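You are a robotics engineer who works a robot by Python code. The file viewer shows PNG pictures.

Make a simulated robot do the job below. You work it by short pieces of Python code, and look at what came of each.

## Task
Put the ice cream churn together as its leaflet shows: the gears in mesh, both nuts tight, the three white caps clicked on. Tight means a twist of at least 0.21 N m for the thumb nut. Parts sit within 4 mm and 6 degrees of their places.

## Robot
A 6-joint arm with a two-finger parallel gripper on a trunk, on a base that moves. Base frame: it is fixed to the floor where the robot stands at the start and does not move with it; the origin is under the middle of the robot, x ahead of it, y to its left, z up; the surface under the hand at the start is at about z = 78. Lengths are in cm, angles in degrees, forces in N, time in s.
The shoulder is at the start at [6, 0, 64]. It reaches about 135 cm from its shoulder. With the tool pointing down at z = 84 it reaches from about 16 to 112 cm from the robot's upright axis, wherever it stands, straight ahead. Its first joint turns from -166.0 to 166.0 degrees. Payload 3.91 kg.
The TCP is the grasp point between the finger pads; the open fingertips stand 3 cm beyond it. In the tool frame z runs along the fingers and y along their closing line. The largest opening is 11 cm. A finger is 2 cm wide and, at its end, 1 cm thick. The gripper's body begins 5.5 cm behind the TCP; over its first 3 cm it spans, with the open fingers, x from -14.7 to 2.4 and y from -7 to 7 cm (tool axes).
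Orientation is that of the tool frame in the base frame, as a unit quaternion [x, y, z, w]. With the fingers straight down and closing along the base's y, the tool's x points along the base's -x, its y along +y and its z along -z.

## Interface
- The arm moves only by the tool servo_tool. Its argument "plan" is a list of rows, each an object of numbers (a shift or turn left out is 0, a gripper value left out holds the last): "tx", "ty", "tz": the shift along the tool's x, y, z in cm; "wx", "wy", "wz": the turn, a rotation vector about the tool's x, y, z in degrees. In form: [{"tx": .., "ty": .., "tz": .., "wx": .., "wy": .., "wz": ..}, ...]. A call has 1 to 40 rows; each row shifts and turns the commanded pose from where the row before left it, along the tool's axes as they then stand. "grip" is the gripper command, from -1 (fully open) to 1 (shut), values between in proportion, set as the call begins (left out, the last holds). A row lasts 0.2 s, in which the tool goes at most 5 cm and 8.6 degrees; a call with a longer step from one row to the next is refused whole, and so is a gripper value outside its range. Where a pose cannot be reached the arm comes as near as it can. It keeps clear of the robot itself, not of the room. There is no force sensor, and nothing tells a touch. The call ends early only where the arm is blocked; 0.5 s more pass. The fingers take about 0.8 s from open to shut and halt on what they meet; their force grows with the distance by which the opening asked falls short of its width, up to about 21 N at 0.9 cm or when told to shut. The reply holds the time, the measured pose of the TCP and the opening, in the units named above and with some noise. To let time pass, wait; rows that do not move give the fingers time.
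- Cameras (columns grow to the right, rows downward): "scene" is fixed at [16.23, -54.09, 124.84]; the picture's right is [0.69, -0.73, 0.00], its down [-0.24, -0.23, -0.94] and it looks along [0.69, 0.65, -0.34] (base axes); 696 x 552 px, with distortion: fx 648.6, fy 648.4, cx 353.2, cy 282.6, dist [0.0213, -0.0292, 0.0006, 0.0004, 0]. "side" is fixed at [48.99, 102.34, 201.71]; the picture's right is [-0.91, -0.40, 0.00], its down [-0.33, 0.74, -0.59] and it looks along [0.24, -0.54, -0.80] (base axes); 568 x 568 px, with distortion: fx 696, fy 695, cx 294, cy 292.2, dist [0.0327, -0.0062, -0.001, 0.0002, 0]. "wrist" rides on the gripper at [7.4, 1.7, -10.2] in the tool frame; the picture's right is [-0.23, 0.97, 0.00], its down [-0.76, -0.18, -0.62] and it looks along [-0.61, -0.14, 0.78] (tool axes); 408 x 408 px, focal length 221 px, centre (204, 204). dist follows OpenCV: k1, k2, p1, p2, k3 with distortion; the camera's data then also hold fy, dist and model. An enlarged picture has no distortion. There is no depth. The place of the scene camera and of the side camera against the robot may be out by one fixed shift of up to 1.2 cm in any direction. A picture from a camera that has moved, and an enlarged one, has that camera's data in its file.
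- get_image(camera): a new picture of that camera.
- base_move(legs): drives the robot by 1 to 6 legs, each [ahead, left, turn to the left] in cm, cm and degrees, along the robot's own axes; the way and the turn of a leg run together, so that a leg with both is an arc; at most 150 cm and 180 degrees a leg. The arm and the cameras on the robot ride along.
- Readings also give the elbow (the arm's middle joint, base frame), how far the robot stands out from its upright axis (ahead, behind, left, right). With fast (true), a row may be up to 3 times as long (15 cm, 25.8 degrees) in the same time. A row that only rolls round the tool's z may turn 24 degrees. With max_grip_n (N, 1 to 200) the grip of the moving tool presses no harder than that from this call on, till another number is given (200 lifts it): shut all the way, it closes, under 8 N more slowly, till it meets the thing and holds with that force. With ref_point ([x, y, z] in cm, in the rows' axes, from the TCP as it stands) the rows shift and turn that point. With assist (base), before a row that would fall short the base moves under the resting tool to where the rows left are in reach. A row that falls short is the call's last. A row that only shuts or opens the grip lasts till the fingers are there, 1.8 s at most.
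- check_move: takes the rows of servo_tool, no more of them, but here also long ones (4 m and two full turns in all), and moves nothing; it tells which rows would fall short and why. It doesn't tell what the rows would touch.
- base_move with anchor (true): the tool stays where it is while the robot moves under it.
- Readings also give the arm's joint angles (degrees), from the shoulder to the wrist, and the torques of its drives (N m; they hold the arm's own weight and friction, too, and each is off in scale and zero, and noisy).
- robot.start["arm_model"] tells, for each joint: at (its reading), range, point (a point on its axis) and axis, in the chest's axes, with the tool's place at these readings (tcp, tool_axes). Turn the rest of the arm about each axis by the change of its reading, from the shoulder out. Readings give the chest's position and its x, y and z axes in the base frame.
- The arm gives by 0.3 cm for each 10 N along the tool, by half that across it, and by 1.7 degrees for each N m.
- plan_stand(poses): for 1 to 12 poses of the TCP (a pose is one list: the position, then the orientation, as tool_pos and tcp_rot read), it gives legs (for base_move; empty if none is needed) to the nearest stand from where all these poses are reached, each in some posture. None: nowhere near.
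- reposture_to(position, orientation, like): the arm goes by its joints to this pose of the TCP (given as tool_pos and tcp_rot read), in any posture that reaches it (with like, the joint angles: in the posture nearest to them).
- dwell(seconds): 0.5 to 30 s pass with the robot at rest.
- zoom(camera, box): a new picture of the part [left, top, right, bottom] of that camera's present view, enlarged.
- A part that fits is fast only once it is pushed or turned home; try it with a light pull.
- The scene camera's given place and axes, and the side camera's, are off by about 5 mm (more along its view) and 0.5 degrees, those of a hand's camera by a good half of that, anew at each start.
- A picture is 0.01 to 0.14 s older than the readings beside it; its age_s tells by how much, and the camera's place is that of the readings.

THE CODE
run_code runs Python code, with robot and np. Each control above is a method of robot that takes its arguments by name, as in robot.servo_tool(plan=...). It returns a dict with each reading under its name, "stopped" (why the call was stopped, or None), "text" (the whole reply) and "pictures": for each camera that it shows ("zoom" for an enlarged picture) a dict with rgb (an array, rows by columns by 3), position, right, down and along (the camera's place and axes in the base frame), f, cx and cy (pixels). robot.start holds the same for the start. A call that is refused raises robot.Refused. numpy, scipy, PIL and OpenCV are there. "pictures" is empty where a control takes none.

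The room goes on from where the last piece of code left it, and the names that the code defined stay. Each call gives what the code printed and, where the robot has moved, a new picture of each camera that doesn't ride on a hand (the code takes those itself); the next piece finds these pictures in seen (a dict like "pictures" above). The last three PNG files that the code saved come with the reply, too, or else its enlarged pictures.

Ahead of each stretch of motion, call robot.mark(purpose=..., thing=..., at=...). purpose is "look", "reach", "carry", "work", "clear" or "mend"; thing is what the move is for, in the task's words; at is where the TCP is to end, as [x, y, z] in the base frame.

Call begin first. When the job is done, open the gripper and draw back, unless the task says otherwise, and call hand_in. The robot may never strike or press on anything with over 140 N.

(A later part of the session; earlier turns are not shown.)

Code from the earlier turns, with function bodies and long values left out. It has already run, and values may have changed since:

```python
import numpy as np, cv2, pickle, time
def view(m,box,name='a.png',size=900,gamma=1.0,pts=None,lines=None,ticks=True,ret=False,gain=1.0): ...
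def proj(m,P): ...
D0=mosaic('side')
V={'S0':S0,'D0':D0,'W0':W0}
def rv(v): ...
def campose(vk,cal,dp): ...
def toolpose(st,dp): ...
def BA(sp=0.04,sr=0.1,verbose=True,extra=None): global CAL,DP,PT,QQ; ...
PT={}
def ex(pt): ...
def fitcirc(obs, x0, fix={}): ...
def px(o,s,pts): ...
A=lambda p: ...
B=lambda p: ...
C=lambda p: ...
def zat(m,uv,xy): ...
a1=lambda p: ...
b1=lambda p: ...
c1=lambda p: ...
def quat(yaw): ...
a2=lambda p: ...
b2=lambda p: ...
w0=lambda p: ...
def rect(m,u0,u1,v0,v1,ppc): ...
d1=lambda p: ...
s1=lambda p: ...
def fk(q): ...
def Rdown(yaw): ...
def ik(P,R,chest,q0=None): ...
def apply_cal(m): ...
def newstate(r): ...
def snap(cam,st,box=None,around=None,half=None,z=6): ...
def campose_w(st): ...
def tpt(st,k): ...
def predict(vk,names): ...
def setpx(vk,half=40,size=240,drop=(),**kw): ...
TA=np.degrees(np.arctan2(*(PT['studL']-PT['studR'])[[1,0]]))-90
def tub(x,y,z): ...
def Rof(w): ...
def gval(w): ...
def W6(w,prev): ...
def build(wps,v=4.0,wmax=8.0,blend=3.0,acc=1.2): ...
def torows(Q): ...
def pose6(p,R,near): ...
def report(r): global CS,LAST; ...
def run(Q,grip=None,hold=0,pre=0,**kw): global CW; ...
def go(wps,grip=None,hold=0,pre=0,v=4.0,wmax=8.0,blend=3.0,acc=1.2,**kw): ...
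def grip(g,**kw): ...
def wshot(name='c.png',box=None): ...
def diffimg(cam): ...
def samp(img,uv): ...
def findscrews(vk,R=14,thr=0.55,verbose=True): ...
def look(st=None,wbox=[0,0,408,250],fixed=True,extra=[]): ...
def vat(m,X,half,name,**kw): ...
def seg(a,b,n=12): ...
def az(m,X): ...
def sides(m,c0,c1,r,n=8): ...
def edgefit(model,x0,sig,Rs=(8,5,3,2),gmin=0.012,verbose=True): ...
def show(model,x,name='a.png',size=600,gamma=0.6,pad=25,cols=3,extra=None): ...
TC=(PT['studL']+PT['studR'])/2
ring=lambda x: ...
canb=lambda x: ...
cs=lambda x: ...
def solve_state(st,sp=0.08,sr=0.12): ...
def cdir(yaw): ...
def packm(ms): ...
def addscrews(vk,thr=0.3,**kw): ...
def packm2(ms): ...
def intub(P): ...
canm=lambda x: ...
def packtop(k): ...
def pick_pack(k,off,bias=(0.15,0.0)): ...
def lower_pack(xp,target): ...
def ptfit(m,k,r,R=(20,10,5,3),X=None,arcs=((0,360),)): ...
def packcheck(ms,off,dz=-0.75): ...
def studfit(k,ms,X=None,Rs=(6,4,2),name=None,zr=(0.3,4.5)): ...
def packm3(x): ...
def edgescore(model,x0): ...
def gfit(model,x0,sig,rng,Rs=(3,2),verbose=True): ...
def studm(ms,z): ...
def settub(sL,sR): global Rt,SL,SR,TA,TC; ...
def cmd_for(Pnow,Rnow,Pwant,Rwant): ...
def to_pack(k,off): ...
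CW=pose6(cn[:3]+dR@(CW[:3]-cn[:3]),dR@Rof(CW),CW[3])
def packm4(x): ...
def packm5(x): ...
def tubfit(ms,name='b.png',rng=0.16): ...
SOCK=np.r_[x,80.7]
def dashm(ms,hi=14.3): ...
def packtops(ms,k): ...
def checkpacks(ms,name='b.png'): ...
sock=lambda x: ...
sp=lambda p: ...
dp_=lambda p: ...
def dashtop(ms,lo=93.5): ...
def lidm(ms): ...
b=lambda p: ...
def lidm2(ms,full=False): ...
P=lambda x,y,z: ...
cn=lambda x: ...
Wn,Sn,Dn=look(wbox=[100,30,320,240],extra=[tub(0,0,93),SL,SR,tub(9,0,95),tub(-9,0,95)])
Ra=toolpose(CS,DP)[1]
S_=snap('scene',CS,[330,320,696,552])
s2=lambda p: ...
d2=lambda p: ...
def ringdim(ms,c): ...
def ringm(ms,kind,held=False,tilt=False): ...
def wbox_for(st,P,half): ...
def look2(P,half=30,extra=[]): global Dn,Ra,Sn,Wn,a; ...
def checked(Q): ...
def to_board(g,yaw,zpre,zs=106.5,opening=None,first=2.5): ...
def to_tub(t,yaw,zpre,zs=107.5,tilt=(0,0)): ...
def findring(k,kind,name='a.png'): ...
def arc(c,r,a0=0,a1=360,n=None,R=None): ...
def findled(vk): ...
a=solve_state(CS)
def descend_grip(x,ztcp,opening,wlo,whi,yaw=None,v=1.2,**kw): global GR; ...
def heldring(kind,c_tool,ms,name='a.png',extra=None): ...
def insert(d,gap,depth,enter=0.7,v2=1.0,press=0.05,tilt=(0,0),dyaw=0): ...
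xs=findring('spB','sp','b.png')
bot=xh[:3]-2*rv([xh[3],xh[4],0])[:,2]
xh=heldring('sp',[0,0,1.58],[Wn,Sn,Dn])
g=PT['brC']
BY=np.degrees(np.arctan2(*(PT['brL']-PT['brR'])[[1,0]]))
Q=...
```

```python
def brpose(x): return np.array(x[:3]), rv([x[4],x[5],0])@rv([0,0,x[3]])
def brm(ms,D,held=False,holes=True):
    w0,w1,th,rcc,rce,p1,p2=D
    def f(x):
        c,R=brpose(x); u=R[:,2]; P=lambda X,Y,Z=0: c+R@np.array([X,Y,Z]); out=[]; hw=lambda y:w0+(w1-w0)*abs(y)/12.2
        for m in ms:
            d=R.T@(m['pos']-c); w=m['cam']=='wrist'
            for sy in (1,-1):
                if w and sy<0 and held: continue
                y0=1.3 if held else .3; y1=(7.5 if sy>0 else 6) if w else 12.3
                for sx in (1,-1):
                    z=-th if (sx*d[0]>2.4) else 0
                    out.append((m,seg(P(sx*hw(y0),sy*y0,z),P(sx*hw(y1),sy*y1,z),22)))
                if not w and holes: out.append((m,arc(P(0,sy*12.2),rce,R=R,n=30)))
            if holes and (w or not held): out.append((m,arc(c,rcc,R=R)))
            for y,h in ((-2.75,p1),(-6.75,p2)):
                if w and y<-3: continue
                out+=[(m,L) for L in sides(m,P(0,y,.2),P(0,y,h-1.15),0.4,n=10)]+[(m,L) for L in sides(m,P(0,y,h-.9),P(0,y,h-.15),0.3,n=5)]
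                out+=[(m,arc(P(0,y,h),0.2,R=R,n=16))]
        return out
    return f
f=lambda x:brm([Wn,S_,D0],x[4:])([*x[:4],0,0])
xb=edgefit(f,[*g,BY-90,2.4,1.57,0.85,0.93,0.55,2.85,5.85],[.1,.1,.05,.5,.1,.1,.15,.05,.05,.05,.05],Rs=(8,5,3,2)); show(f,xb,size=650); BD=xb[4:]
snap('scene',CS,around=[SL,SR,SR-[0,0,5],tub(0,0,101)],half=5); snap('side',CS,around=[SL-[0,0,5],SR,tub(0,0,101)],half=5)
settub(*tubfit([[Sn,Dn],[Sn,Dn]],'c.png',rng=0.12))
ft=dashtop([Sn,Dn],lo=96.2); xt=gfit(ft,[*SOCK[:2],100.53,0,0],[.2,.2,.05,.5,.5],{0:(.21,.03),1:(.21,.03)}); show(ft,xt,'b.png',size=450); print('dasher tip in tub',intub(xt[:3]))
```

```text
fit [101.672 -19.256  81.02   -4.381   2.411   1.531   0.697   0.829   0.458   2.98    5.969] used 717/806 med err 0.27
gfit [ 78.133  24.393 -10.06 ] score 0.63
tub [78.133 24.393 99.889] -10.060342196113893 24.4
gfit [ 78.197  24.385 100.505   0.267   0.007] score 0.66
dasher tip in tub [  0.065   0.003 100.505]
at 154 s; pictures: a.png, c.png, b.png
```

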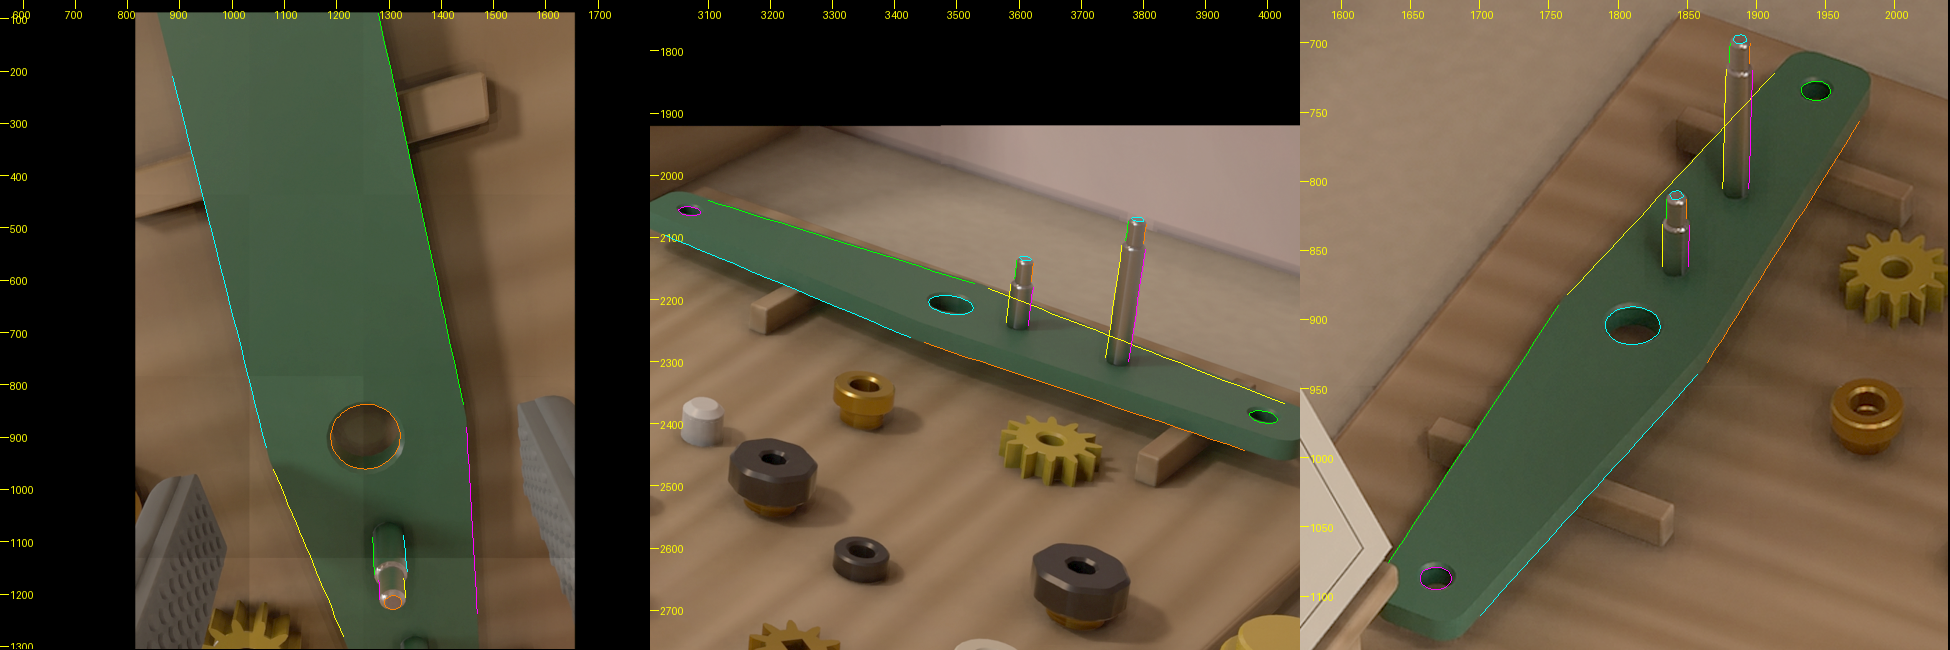

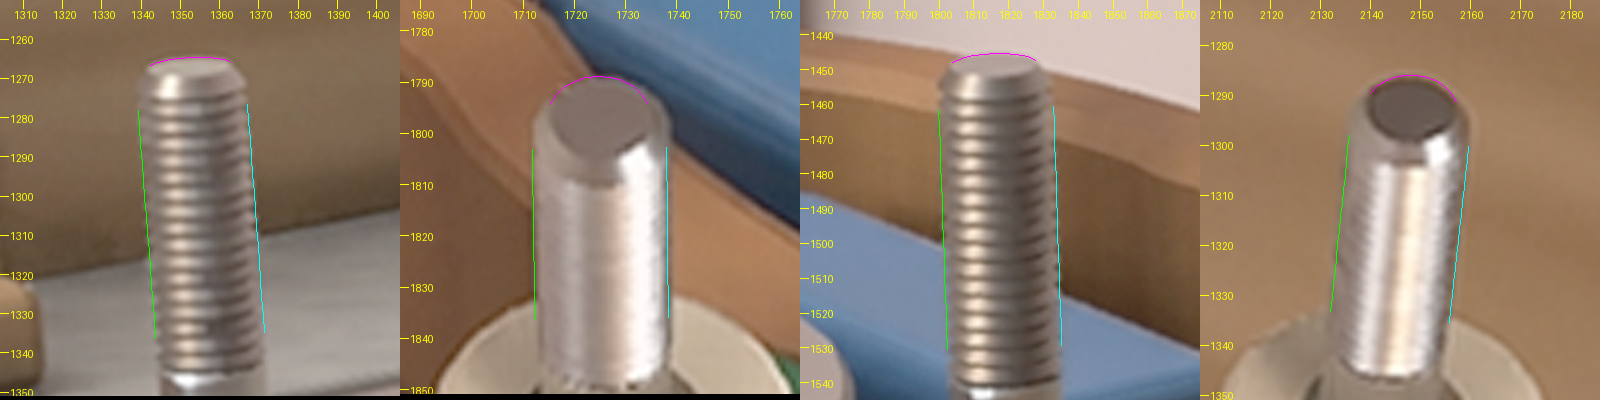

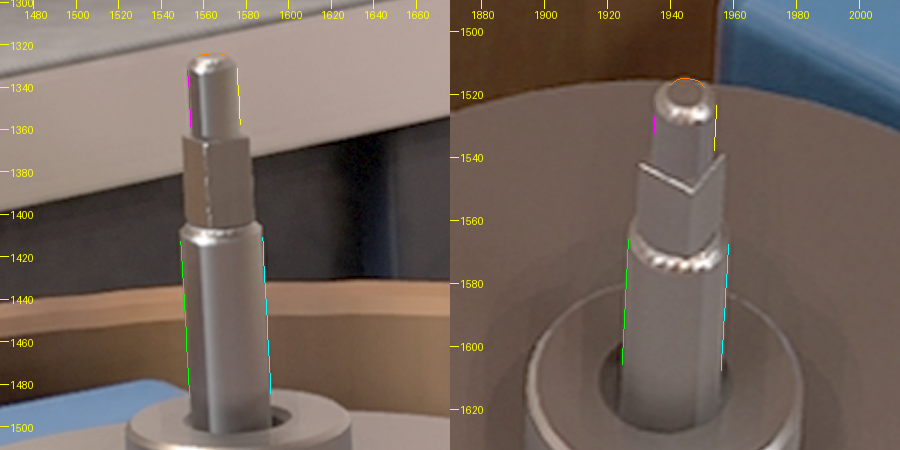

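```python
def brm(ms,D,held=False,holes=True):
    w0,w1,th,p1,p2=D
    def f(x):
        c,R=brpose(x); u=R[:,2]; P=lambda X,Y,Z=0: c+R@np.array([X,Y,Z]); out=[]; hw=lambda y:w0+(w1-w0)*abs(y)/12.2
        for m in ms:
            d=R.T@(m['pos']-c); w=m['cam']=='wrist'
            for sy in (1,-1):
                if w and sy<0 and held: continue
                y0=1.3 if held else .3; y1=(7.5 if sy>0 else 6) if w else 12.3
                for sx in (1,-1):
                    z=-th if (sx*d[0]>2.4) else 0
                    out.append((m,seg(P(sx*hw(y0),sy*y0,z),P(sx*hw(y1),sy*y1,z),22)))
                if not w and holes:
                    a0=az(m,c)-x[3]; out+=[(m,arc(P(0,sy*12.2,-.1),.455,a0+100,a0+260,R=R,n=16)),(m,arc(P(0,sy*12.2),.555,a0-70,a0+70,R=R,n=14))]
            if holes and (w or not held):
                a0=az(m,c)-x[3]; out+=[(m,arc(P(0,0,-.1),.83,a0+100,a0+260,R=R)),(m,arc(c,.93,R=R))]
            for y,h in ((-2.75,p1),(-6.75,p2)):
                if w and y<-3: continue
                out+=[(m,L) for L in sides(m,P(0,y,.2),P(0,y,h-1.15),0.4,n=10)]+[(m,L) for L in sides(m,P(0,y,h-.9),P(0,y,h-.15),0.3,n=5)]
                out+=[(m,arc(P(0,y,h),0.2,R=R,n=16))]
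        return out
    return f
f=lambda x:brm([Wn,S_,D0],x[4:])([*x[:4],0,0])
xb=edgefit(f,[*g,BY-90,2.4,1.53,0.8,2.88,5.87],[.1,.1,.05,.5,.1,.1,.15,.05,.05],Rs=(4,3,2)); BD=xb[4:]
descend_grip(xb,82.9,6.4,4.5,5.0,yaw=xb[3]-90)
robot.mark(purpose='carry',thing='bridge',at=[TC[0],TC[1],99.6])
Q=checked(build([((CW[0],CW[1],CW[2]+2.2),2.0),(CW[0]-4,CW[1]-1,107),(TC[0]-.08,TC[1],107,TA-90),((TC[0]-.08,TC[1],102.85),1.2)],blend=[1,8,2],v=4))
r=run(Q)
look2([tub(0,0,101),tub(0,-2.75,104),tub(0,6.5,101)],half=45,extra=[tub(0,14,96),tub(0,-14,96),tub(0,-7,108),tub(0,14,103)])
f=brm([Wn,Sn,Dn],BD,held=True); c0=a[:3]+Ra@[0,0,1.8]
xh=gfit(f,[*c0,a[3]+90,a[4],a[5]],[.2,.2,.2,1,1,1],{1:(.15,.03),2:(.12,.03),3:(.6,.2)},Rs=(8,5,3,2)); show(f,xh,size=800,cols=2)
c,R=brpose(xh); print('in tool',Ra.T@(c-a[:3])); print('L',c+R@[0,12.2,-BD[2]]-SL,'R',c+R@[0,-12.2,-BD[2]]-SR)
```

```text
fit [101.676 -19.257  81.115  -4.404   2.398   1.517   0.802   2.887   5.874] used 807/894 med err 0.25
st 66 t 154.8 cmd [101.61 -19.34  82.92 -94.42] read-cmd [ 0.04 -0.01 -0.11  0.13 -0.02  0.2 ] w 6.38 stopped None
   q [29.3, 25.8, 0.0, 81.2, -0.3, 72.9, 65.3] tau [-0.15, -51.29, 0.56, -19.76, -0.28, -0.11, 0.06]
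st 67 t 155.7 cmd [101.61 -19.34  82.92 -94.42] read-cmd [ 0.04 -0.01 -0.13  0.13 -0.02  0.36] w 4.77 stopped None
   q [29.3, 25.8, 0.0, 81.2, -0.2, 72.9, 65.3] tau [0.49, -51.46, 0.36, -22.01, -0.21, -0.21, 0.01]
st 68 t 161.5 cmd [  78.05   24.39  102.85 -100.06] read-cmd [ 0.14 -0.18  0.02  0.08  0.06  0.12] w 4.77 stopped None
   q [-2.9, -9.3, 0.0, 103.7, -0.2, 85.7, 103.4] tau [-0.15, -19.47, 0.52, -23.7, -0.3, 0.02, 0.03]
wrist-cmd [ 0.27 -0.12  0.01 -0.04  0.15  0.16]
S68 {'fRm': [-2.4, -0.1]}
D68 {'led': [-3.8, 3.2], 'sB': [-3.1, 2.9], 'sC': [-3.4, 3.1], 'sD': [-3.6, 3.2]}
actual [  78.23   24.35  102.85 -100.05   -0.14    0.2 ] actual-cmd [ 0.18 -0.05  0.    0.02  0.07  0.14]
gfit [ 78.216  24.299 101.217 -10.225  -0.103  -0.001] score 0.45
in tool [-0.045 -0.003  1.636]
L [ 0.118 -0.102  0.504] R [ 0.049 -0.09   0.547]
at 161 s; pictures: scene, side, a.png
```

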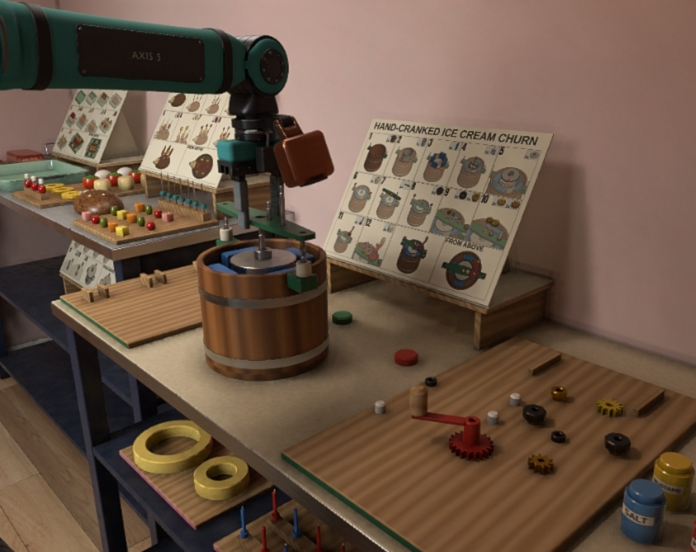

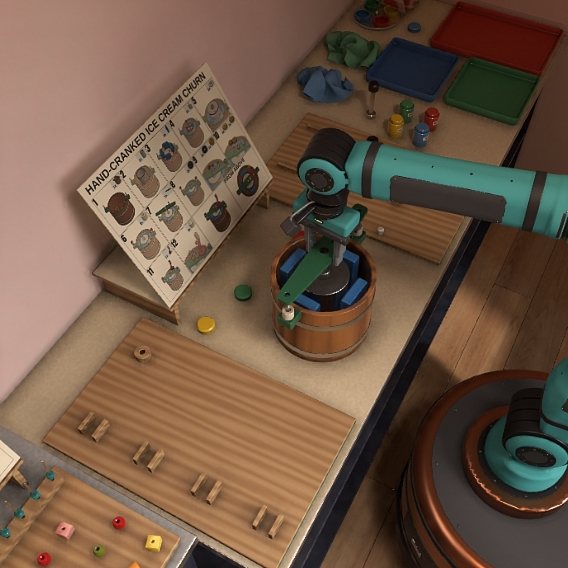

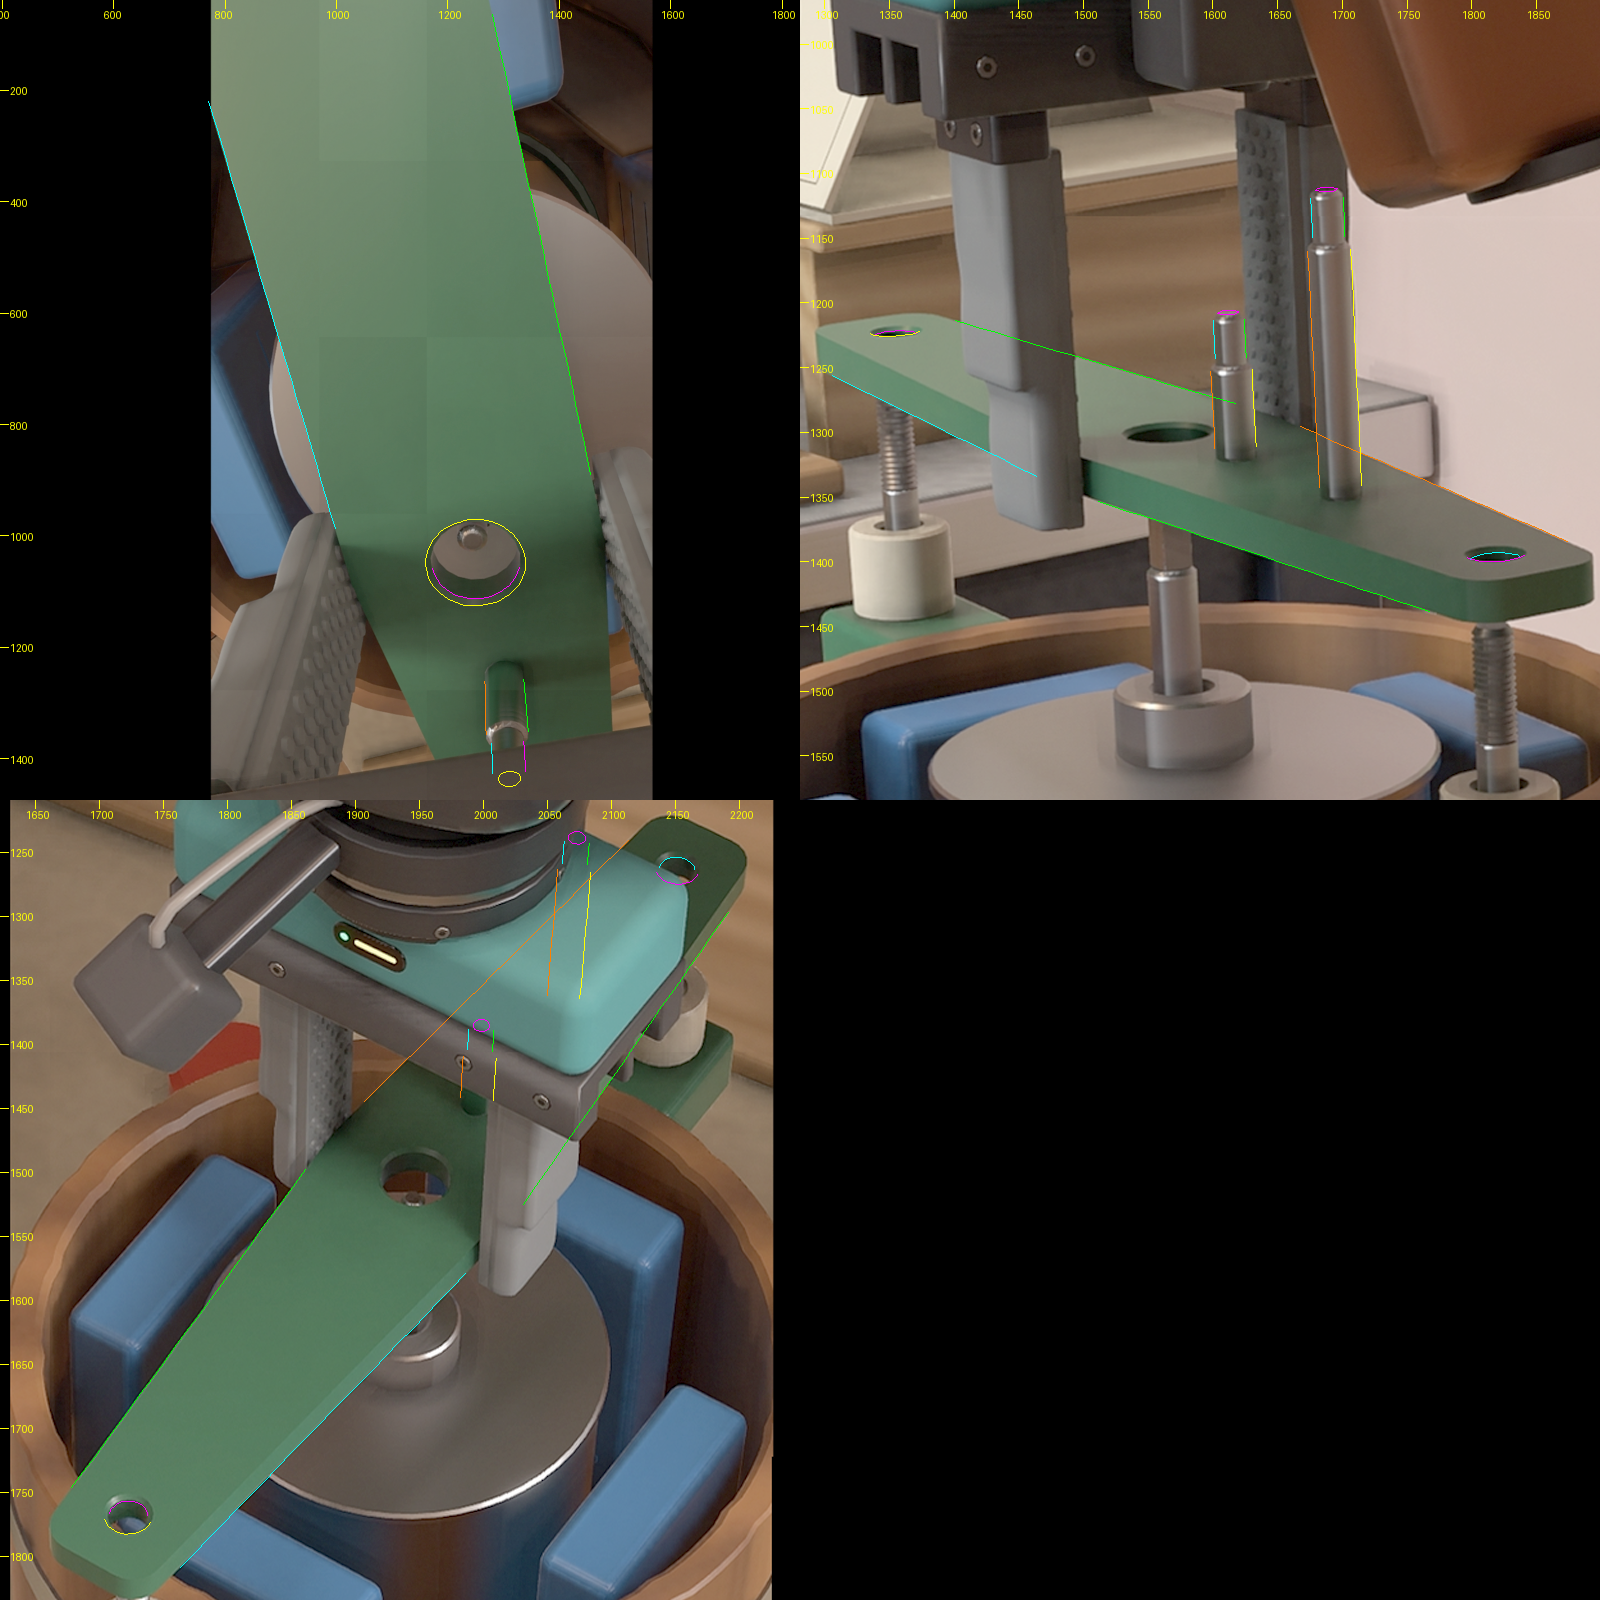

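```python
for S in (SL,SR):
    f=ringm([V['S65'],V['D65']],'sp'); x=gfit(f,[S[0],S[1],96.95],[.1,.1,.1],{2:(.15,.03)})
ZSP=x[2]
r=insert(TC[:2]-c[:2],0.52,c[2]-BD[2]-96.9,dyaw=0.16,tilt=(0.05,0),v2=0.7)
look2([tub(0,0,98),tub(0,-2.75,101),tub(0,6.5,98)],half=45,extra=[tub(0,14,94),tub(0,-14,94),tub(0,-7,105),tub(0,14,101)])
f=brm([Wn,Sn,Dn],BD,held=True); c0=a[:3]+Ra@[-.045,0,1.636]
xh=gfit(f,[*c0,TA,0,0],[.2,.2,.2,1,1,1],{1:(.09,.03),2:(.12,.03)},Rs=(8,5,3,2)); show(f,xh,size=800,cols=2)
```

```text
gfit [80.185 36.435 96.853] score 0.60
gfit [75.978 12.332 96.866] score 0.64
st 69 t 162.8 cmd [ 77.97  24.49 101.63 -99.9 ] read-cmd [ 0.13  0.04  0.09  0.17 -0.06  0.21] w 4.77 stopped None
   q [-3.0, -9.3, 0.0, 105.0, -0.2, 84.4, 103.0] tau [-0.6, -20.05, 0.23, -23.91, -0.37, 0.11, 0.06]
st 70 t 163.9 cmd [ 77.97  24.49  99.29 -99.9 ] read-cmd [ 0.03 -0.14  0.02  0.08 -0.06  0.21] w 4.77 stopped None
   q [-3.1, -9.3, 0.0, 107.5, -0.2, 82.0, 103.2] tau [-0.5, -18.94, -0.09, -22.55, -0.27, 0.25, 0.05]
wrist-cmd [ 0.21 -0.04  0.02  0.17  0.11  0.16]
S70 {'fRm': [-1.1, 0.2]}
D70 {'led': [-3.5, 2.6], 'sB': [-3.0, 2.4], 'sC': [-2.9, 2.3], 'sD': [-3.0, 2.2]}
actual [ 78.05  24.46  99.29 -99.79  -0.17   0.26] actual-cmd [ 0.09 -0.03  0.    0.11 -0.01  0.2 ]
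gfit [ 78.039  24.414  97.656 -10.035  -0.037   0.005] score 0.40
at 164 s; pictures: scene, side, a.png
```

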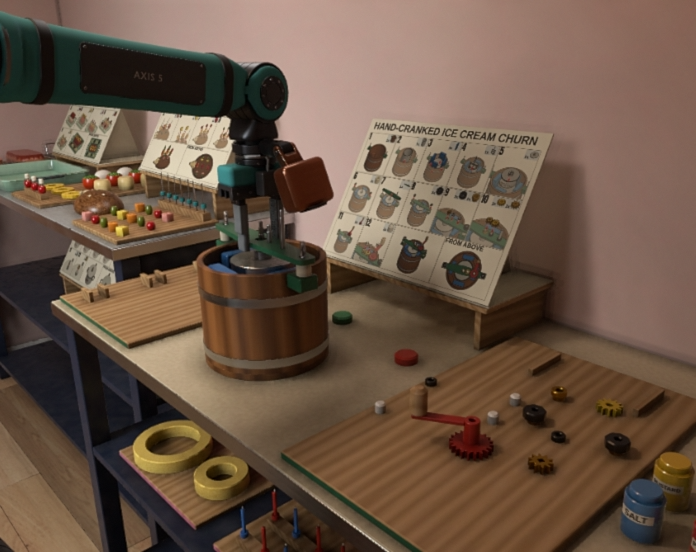

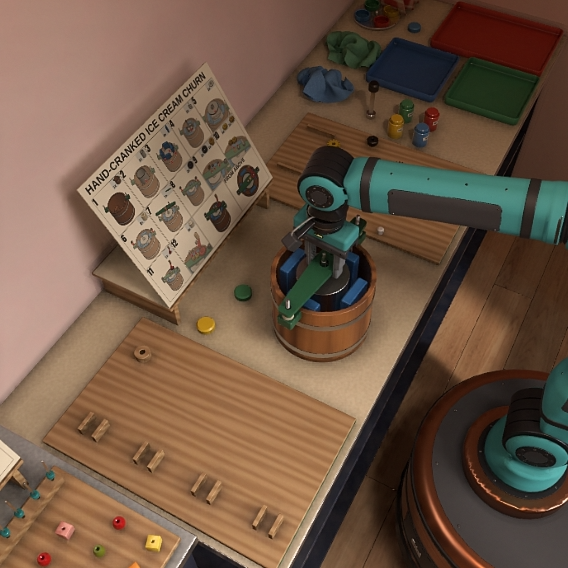

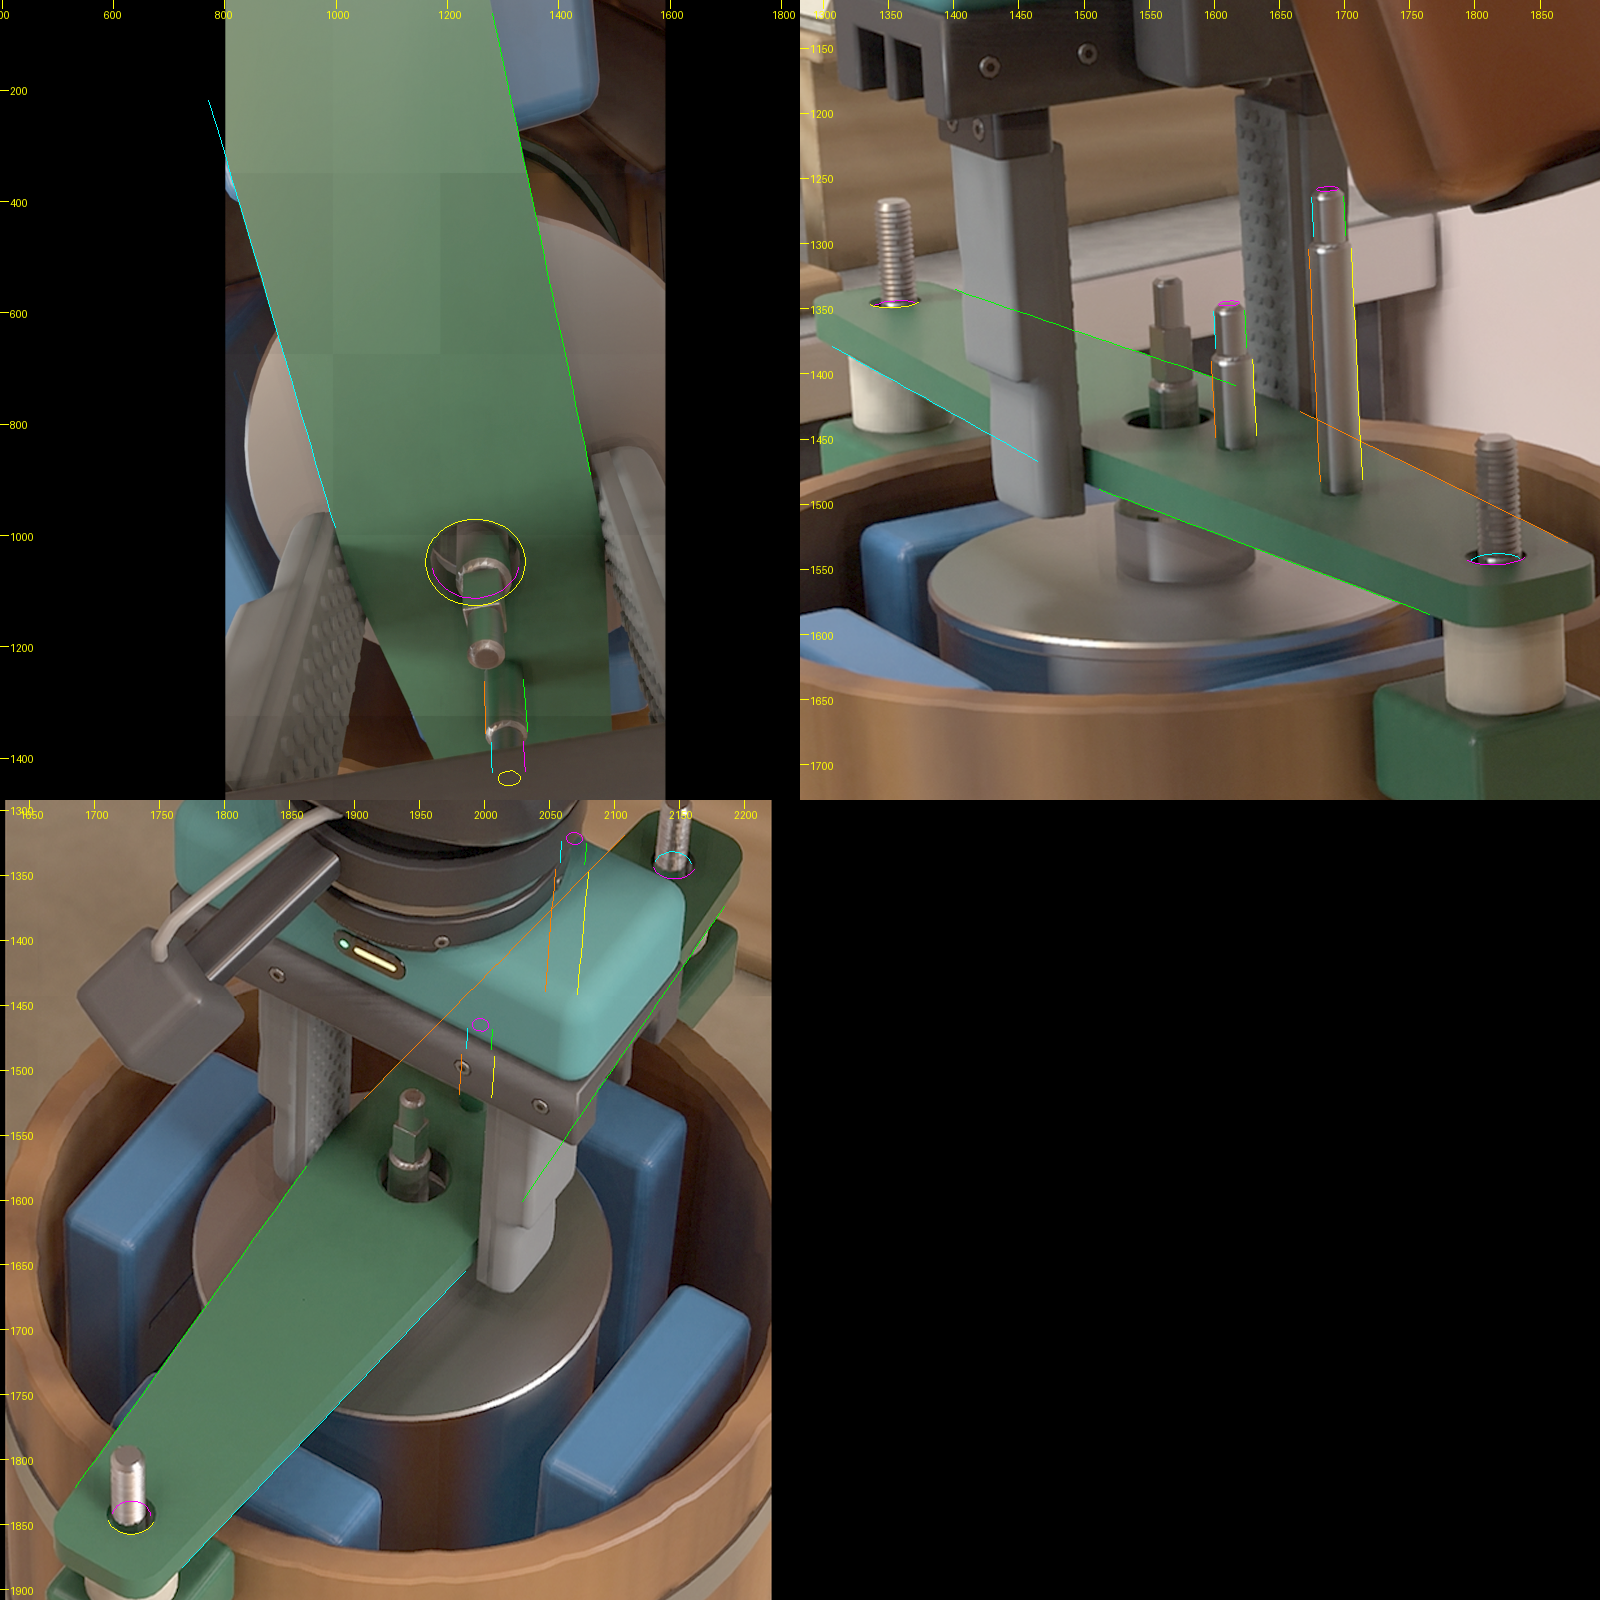

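```python
def nutm(ms,D,held=False):
    ap,ch,ho,rc,rb,H=D  # apothem, chamfer, height of the knob, hole chamfer apothem, collar radius, whole height
    def f(x):
        c,R=brpose(x); u=R[:,2]; out=[]; k=1/np.cos(np.pi/8)
        vx=lambda r,i,z: c+R@np.array([r*k*np.cos((i+.5)*np.pi/4),r*k*np.sin((i+.5)*np.pi/4),z])
        def e(r,i,z,n=8): p,q=vx(r,i-1,z),vx(r,i,z); return seg(p+.12*(q-p),q-.12*(q-p),n)
        for m in ms:
            d=R.T@(m['pos']-c); a0=np.arctan2(d[1],d[0]); w=m['cam']=='wrist'
            for i in range(8):
                fc=np.cos(i*np.pi/4-a0)
                out.append((m,e(ap-ch,i,0)))
                if w or not held: out.append((m,e(rc,i,0,4)))
                if fc>0.3: out+=[(m,e(ap,i,-ch)),(m,e(ap,i,-ho))]
            if m['cam']=='scene': out+=[(m,arc(c-u*(H-.05),rb,np.degrees(a0)-70,np.degrees(a0)+70,R=R))]
        return out
    return f
NUT={}
for k in ('nut1','nut2'):
    f0=nutm([S_,D0],(1.48,.12,1.25,.48,.95,1.95)); x=gfit(lambda x:f0([*x,0,0]),[*PT[k],0],[.1,.1,.05,5],{3:(22,2)},verbose=False)
    f=lambda x:nutm([S_,D0],x[4:])([*x[:4],0,0])
    x=edgefit(f,[*x,1.48,.12,1.25,.48,.95,1.95],[.1,.1,.05,5,.1,.05,.15,.05,.1,.05],Rs=(6,4,3,2)); NUT[k]=x; show(f,x,'a.png' if k=='nut1' else 'b.png',size=600)
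```

```text
Traceback (most recent call last):
  File "code73", line 20, in <module>
    f0=nutm([S_,D0],(1.48,.12,1.25,.48,.95,1.95)); x=gfit(lambda x:f0([*x,0,0]),[*PT[k],0],[.1,.1,.05,5],{3:(22,2)},verbose=False)
                                                     ~~~~^^^^^^^^^^^^^^^^^^^^^^^^^^^^^^^^^^^^^^^^^^^^^^^^^^^^^^^^^^^^^^^^^^^^^^^^^
ValueError: operands could not be broadcast together with shapes (8,2) (4,2)
at 164 s; pictures: none, as the robot has not moved
```

```python
def nutm(ms,D,held=False):
    ap,ch,ho,rc,rb,H=D
    def f(x):
        c,R=brpose(x); u=R[:,2]; out=[]; k=1/np.cos(np.pi/8)
        vx=lambda r,i,z: c+R@np.array([r*k*np.cos((i+.5)*np.pi/4),r*k*np.sin((i+.5)*np.pi/4),z])
        def e(r,i,z,n=8): p,q=vx(r,i-1,z),vx(r,i,z); return seg(p+.12*(q-p),q-.12*(q-p),n)
        for m in ms:
            d=R.T@(m['pos']-c); a0=np.arctan2(d[1],d[0]); w=m['cam']=='wrist'; i0=int(np.round(a0/(np.pi/4)))
            for i in range(8):
                out.append((m,e(ap-ch,i,0)))
                if w or not held: out.append((m,e(rc,i,0,4)))
            for i in (i0-1,i0,i0+1): out+=[(m,e(ap,i,-ch)),(m,e(ap,i,-ho))]
            if m['cam']=='scene': out+=[(m,arc(c-u*(H-.05),rb,np.degrees(a0)-70,np.degrees(a0)+70,R=R))]
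        return out
    return f
NUT={}
for k in ('nut1','nut2'):
    f0=nutm([S_,D0],(1.48,.12,1.25,.48,.95,1.95)); x=gfit(lambda x:f0([*x,0,0]),[*PT[k],0],[.1,.1,.05,5],{3:(22,2)},verbose=False)
    f=lambda x:nutm([S_,D0],x[4:])([*x[:4],0,0])
    x=edgefit(f,[*x,1.48,.12,1.25,.48,.95,1.95],[.1,.1,.05,5,.1,.05,.15,.05,.1,.05],Rs=(6,4,3,2)); NUT[k]=x; show(f,x,'a.png' if k=='nut1' else 'b.png',size=600)
```

```text
fit [ 86.418 -19.832  81.01    9.541   1.432   0.151   1.268   0.492   0.476   2.311] used 211/312 med err 0.24
fit [ 86.941 -30.468  81.003 -11.976   1.434   0.15    1.268   0.505   0.89    1.873] used 226/312 med err 0.25
at 164 s; pictures: a.png, b.png
```

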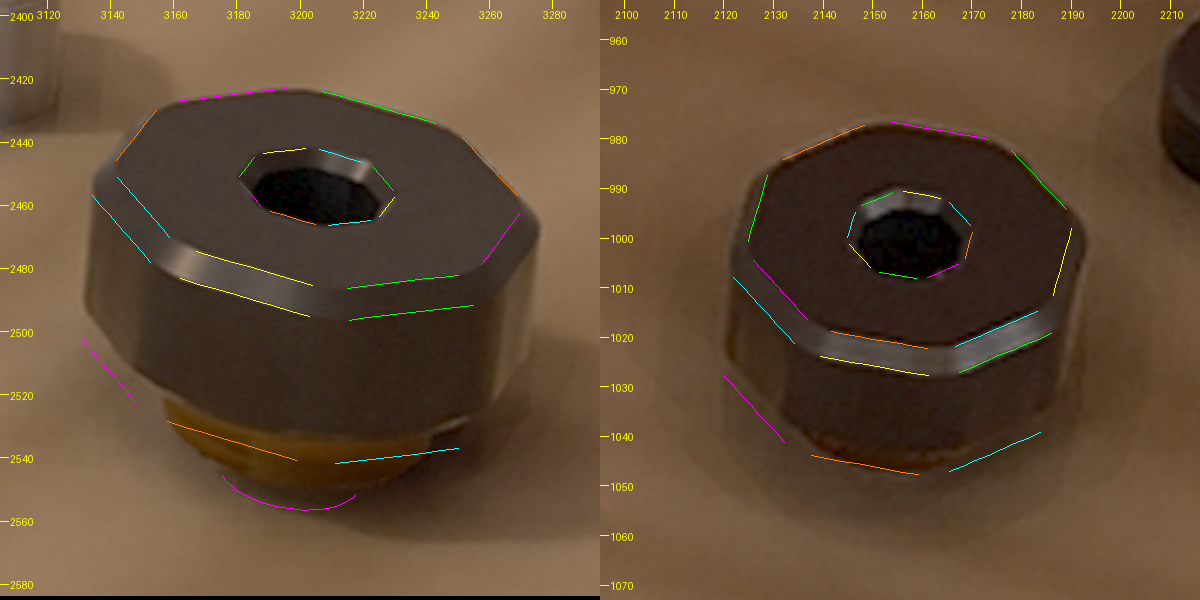

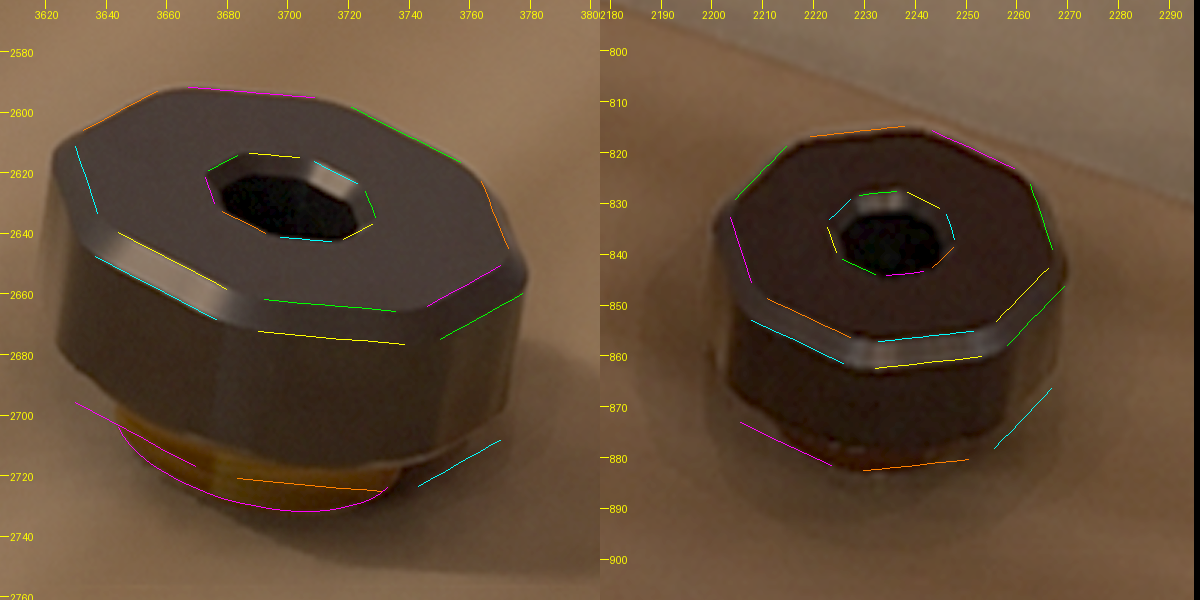

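```python
ND=(1.433,.15,1.08,.5,.89,1.9)
go([((CW[0]+0.12,CW[1]-0.02,CW[2]),0.3)])
robot.mark(purpose='clear',thing='bridge',at=[CW[0],CW[1],109])
grip(gval(6.0))
g=NUT['nut1'][:3]; yw=NUT['nut1'][3]+45
robot.mark(purpose='reach',thing='thumb nut',at=[g[0],g[1],82.7])
Q=checked(build([((CW[0],CW[1],103.5),2.5),(CW[0],CW[1],109.5,CW[3]+12),(g[0]-.1,g[1],104,yw-8,-.15,-.15),((g[0]-.1,g[1],85.8,yw),3.5)],blend=[.5,2,9],v=4.5,wmax=8.3)); print(len(Q))
r=run(Q,grip=gval(5.2))
look2([g,g-[0,0,2]],half=28)
f0=nutm([Wn,Sn],ND); f=lambda x:f0([*x,0,0]); xn=gfit(f,NUT['nut1'][:4],[.2,.2,.05,3],{0:(.15,.03),1:(.15,.03)},Rs=(5,3,2)); show(f,xn,size=550)
def fixed_tub(extra=[]):
    P=[SL,SR,SR-[0,0,5],SL-[0,0,5],tub(0,-7,104),tub(2,-14,96),tub(-2,14,96),tub(2,14,96),tub(-2,-14,96)]+extra
    return snap('scene',CS,around=P,half=4),snap('side',CS,around=P,half=4)
Sn,Dn=fixed_tub(); settub(*tubfit([[Sn,Dn],[Sn,Dn]],'c.png',rng=0.12))
f=brm([Sn,Dn],BD); xB=gfit(f,[TC[0],TC[1],97.66,TA,0,0],[.2,.2,.2,1,.3,.3],{0:(.09,.03),1:(.09,.03)}); show(f,xB,'b.png',size=800); print('bridge in tub',intub(xB[:3]))
```

```text
st 71 t 164.5 cmd [ 78.09  24.47  99.29 -99.9 ] read-cmd [-0.03 -0.17  0.02  0.17  0.03  0.28] w 4.77 stopped None
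   q [-2.9, -9.2, 0.0, 107.4, -0.2, 82.0, 102.9] tau [0.74, -18.55, 0.38, -24.07, -0.31, 0.09, 0.03]
st 72 t 165.0 cmd [ 78.09  24.47  99.29 -99.9 ] read-cmd [-0.07 -0.16  0.04  0.17  0.03  0.28] w 5.97 stopped None
   q [-2.9, -9.2, 0.0, 107.4, -0.2, 82.1, 103.0] tau [0.04, -16.02, 0.02, -20.64, -0.37, 0.06, 0.03]
28
st 73 t 171.5 cmd [ 86.32 -19.83  85.8   54.54] read-cmd [-0.01 -0.36 -0.14 -0.03  0.25  0.2 ] w 5.17 stopped None
   q [36.0, 13.3, 0.0, 96.4, 0.1, 70.0, -90.3] tau [-0.69, -38.77, 0.8, -19.95, 0.0, 0.17, 0.02]
wrist-cmd [ 0.   -0.12 -0.19  0.07  0.14  0.21]
S73 {'led': [-4.7, 1.1], 'sA': [-4.1, 1.0], 'sB': [-4.7, 0.8], 'sC': [-5.3, -0.5], 'sD': [-5.6, -0.4]}
D73 {}
actual [ 86.32 -20.09  85.62  54.61   0.04   0.01] actual-cmd [-0.   -0.26 -0.18  0.07  0.19  0.16]
gfit [ 86.292 -19.887  81.093   9.445] score 0.46
gfit [ 78.139  24.398 -10.049] score 0.66
tub [78.139 24.398 99.889] -10.048646177706516 24.399999999999995
gfit [78.145 24.293 97.649 -9.947 -0.045 -0.038] score 0.51
bridge in tub [ 0.025 -0.102 97.649]
at 172 s; pictures: scene, side, a.png, c.png, b.png
```

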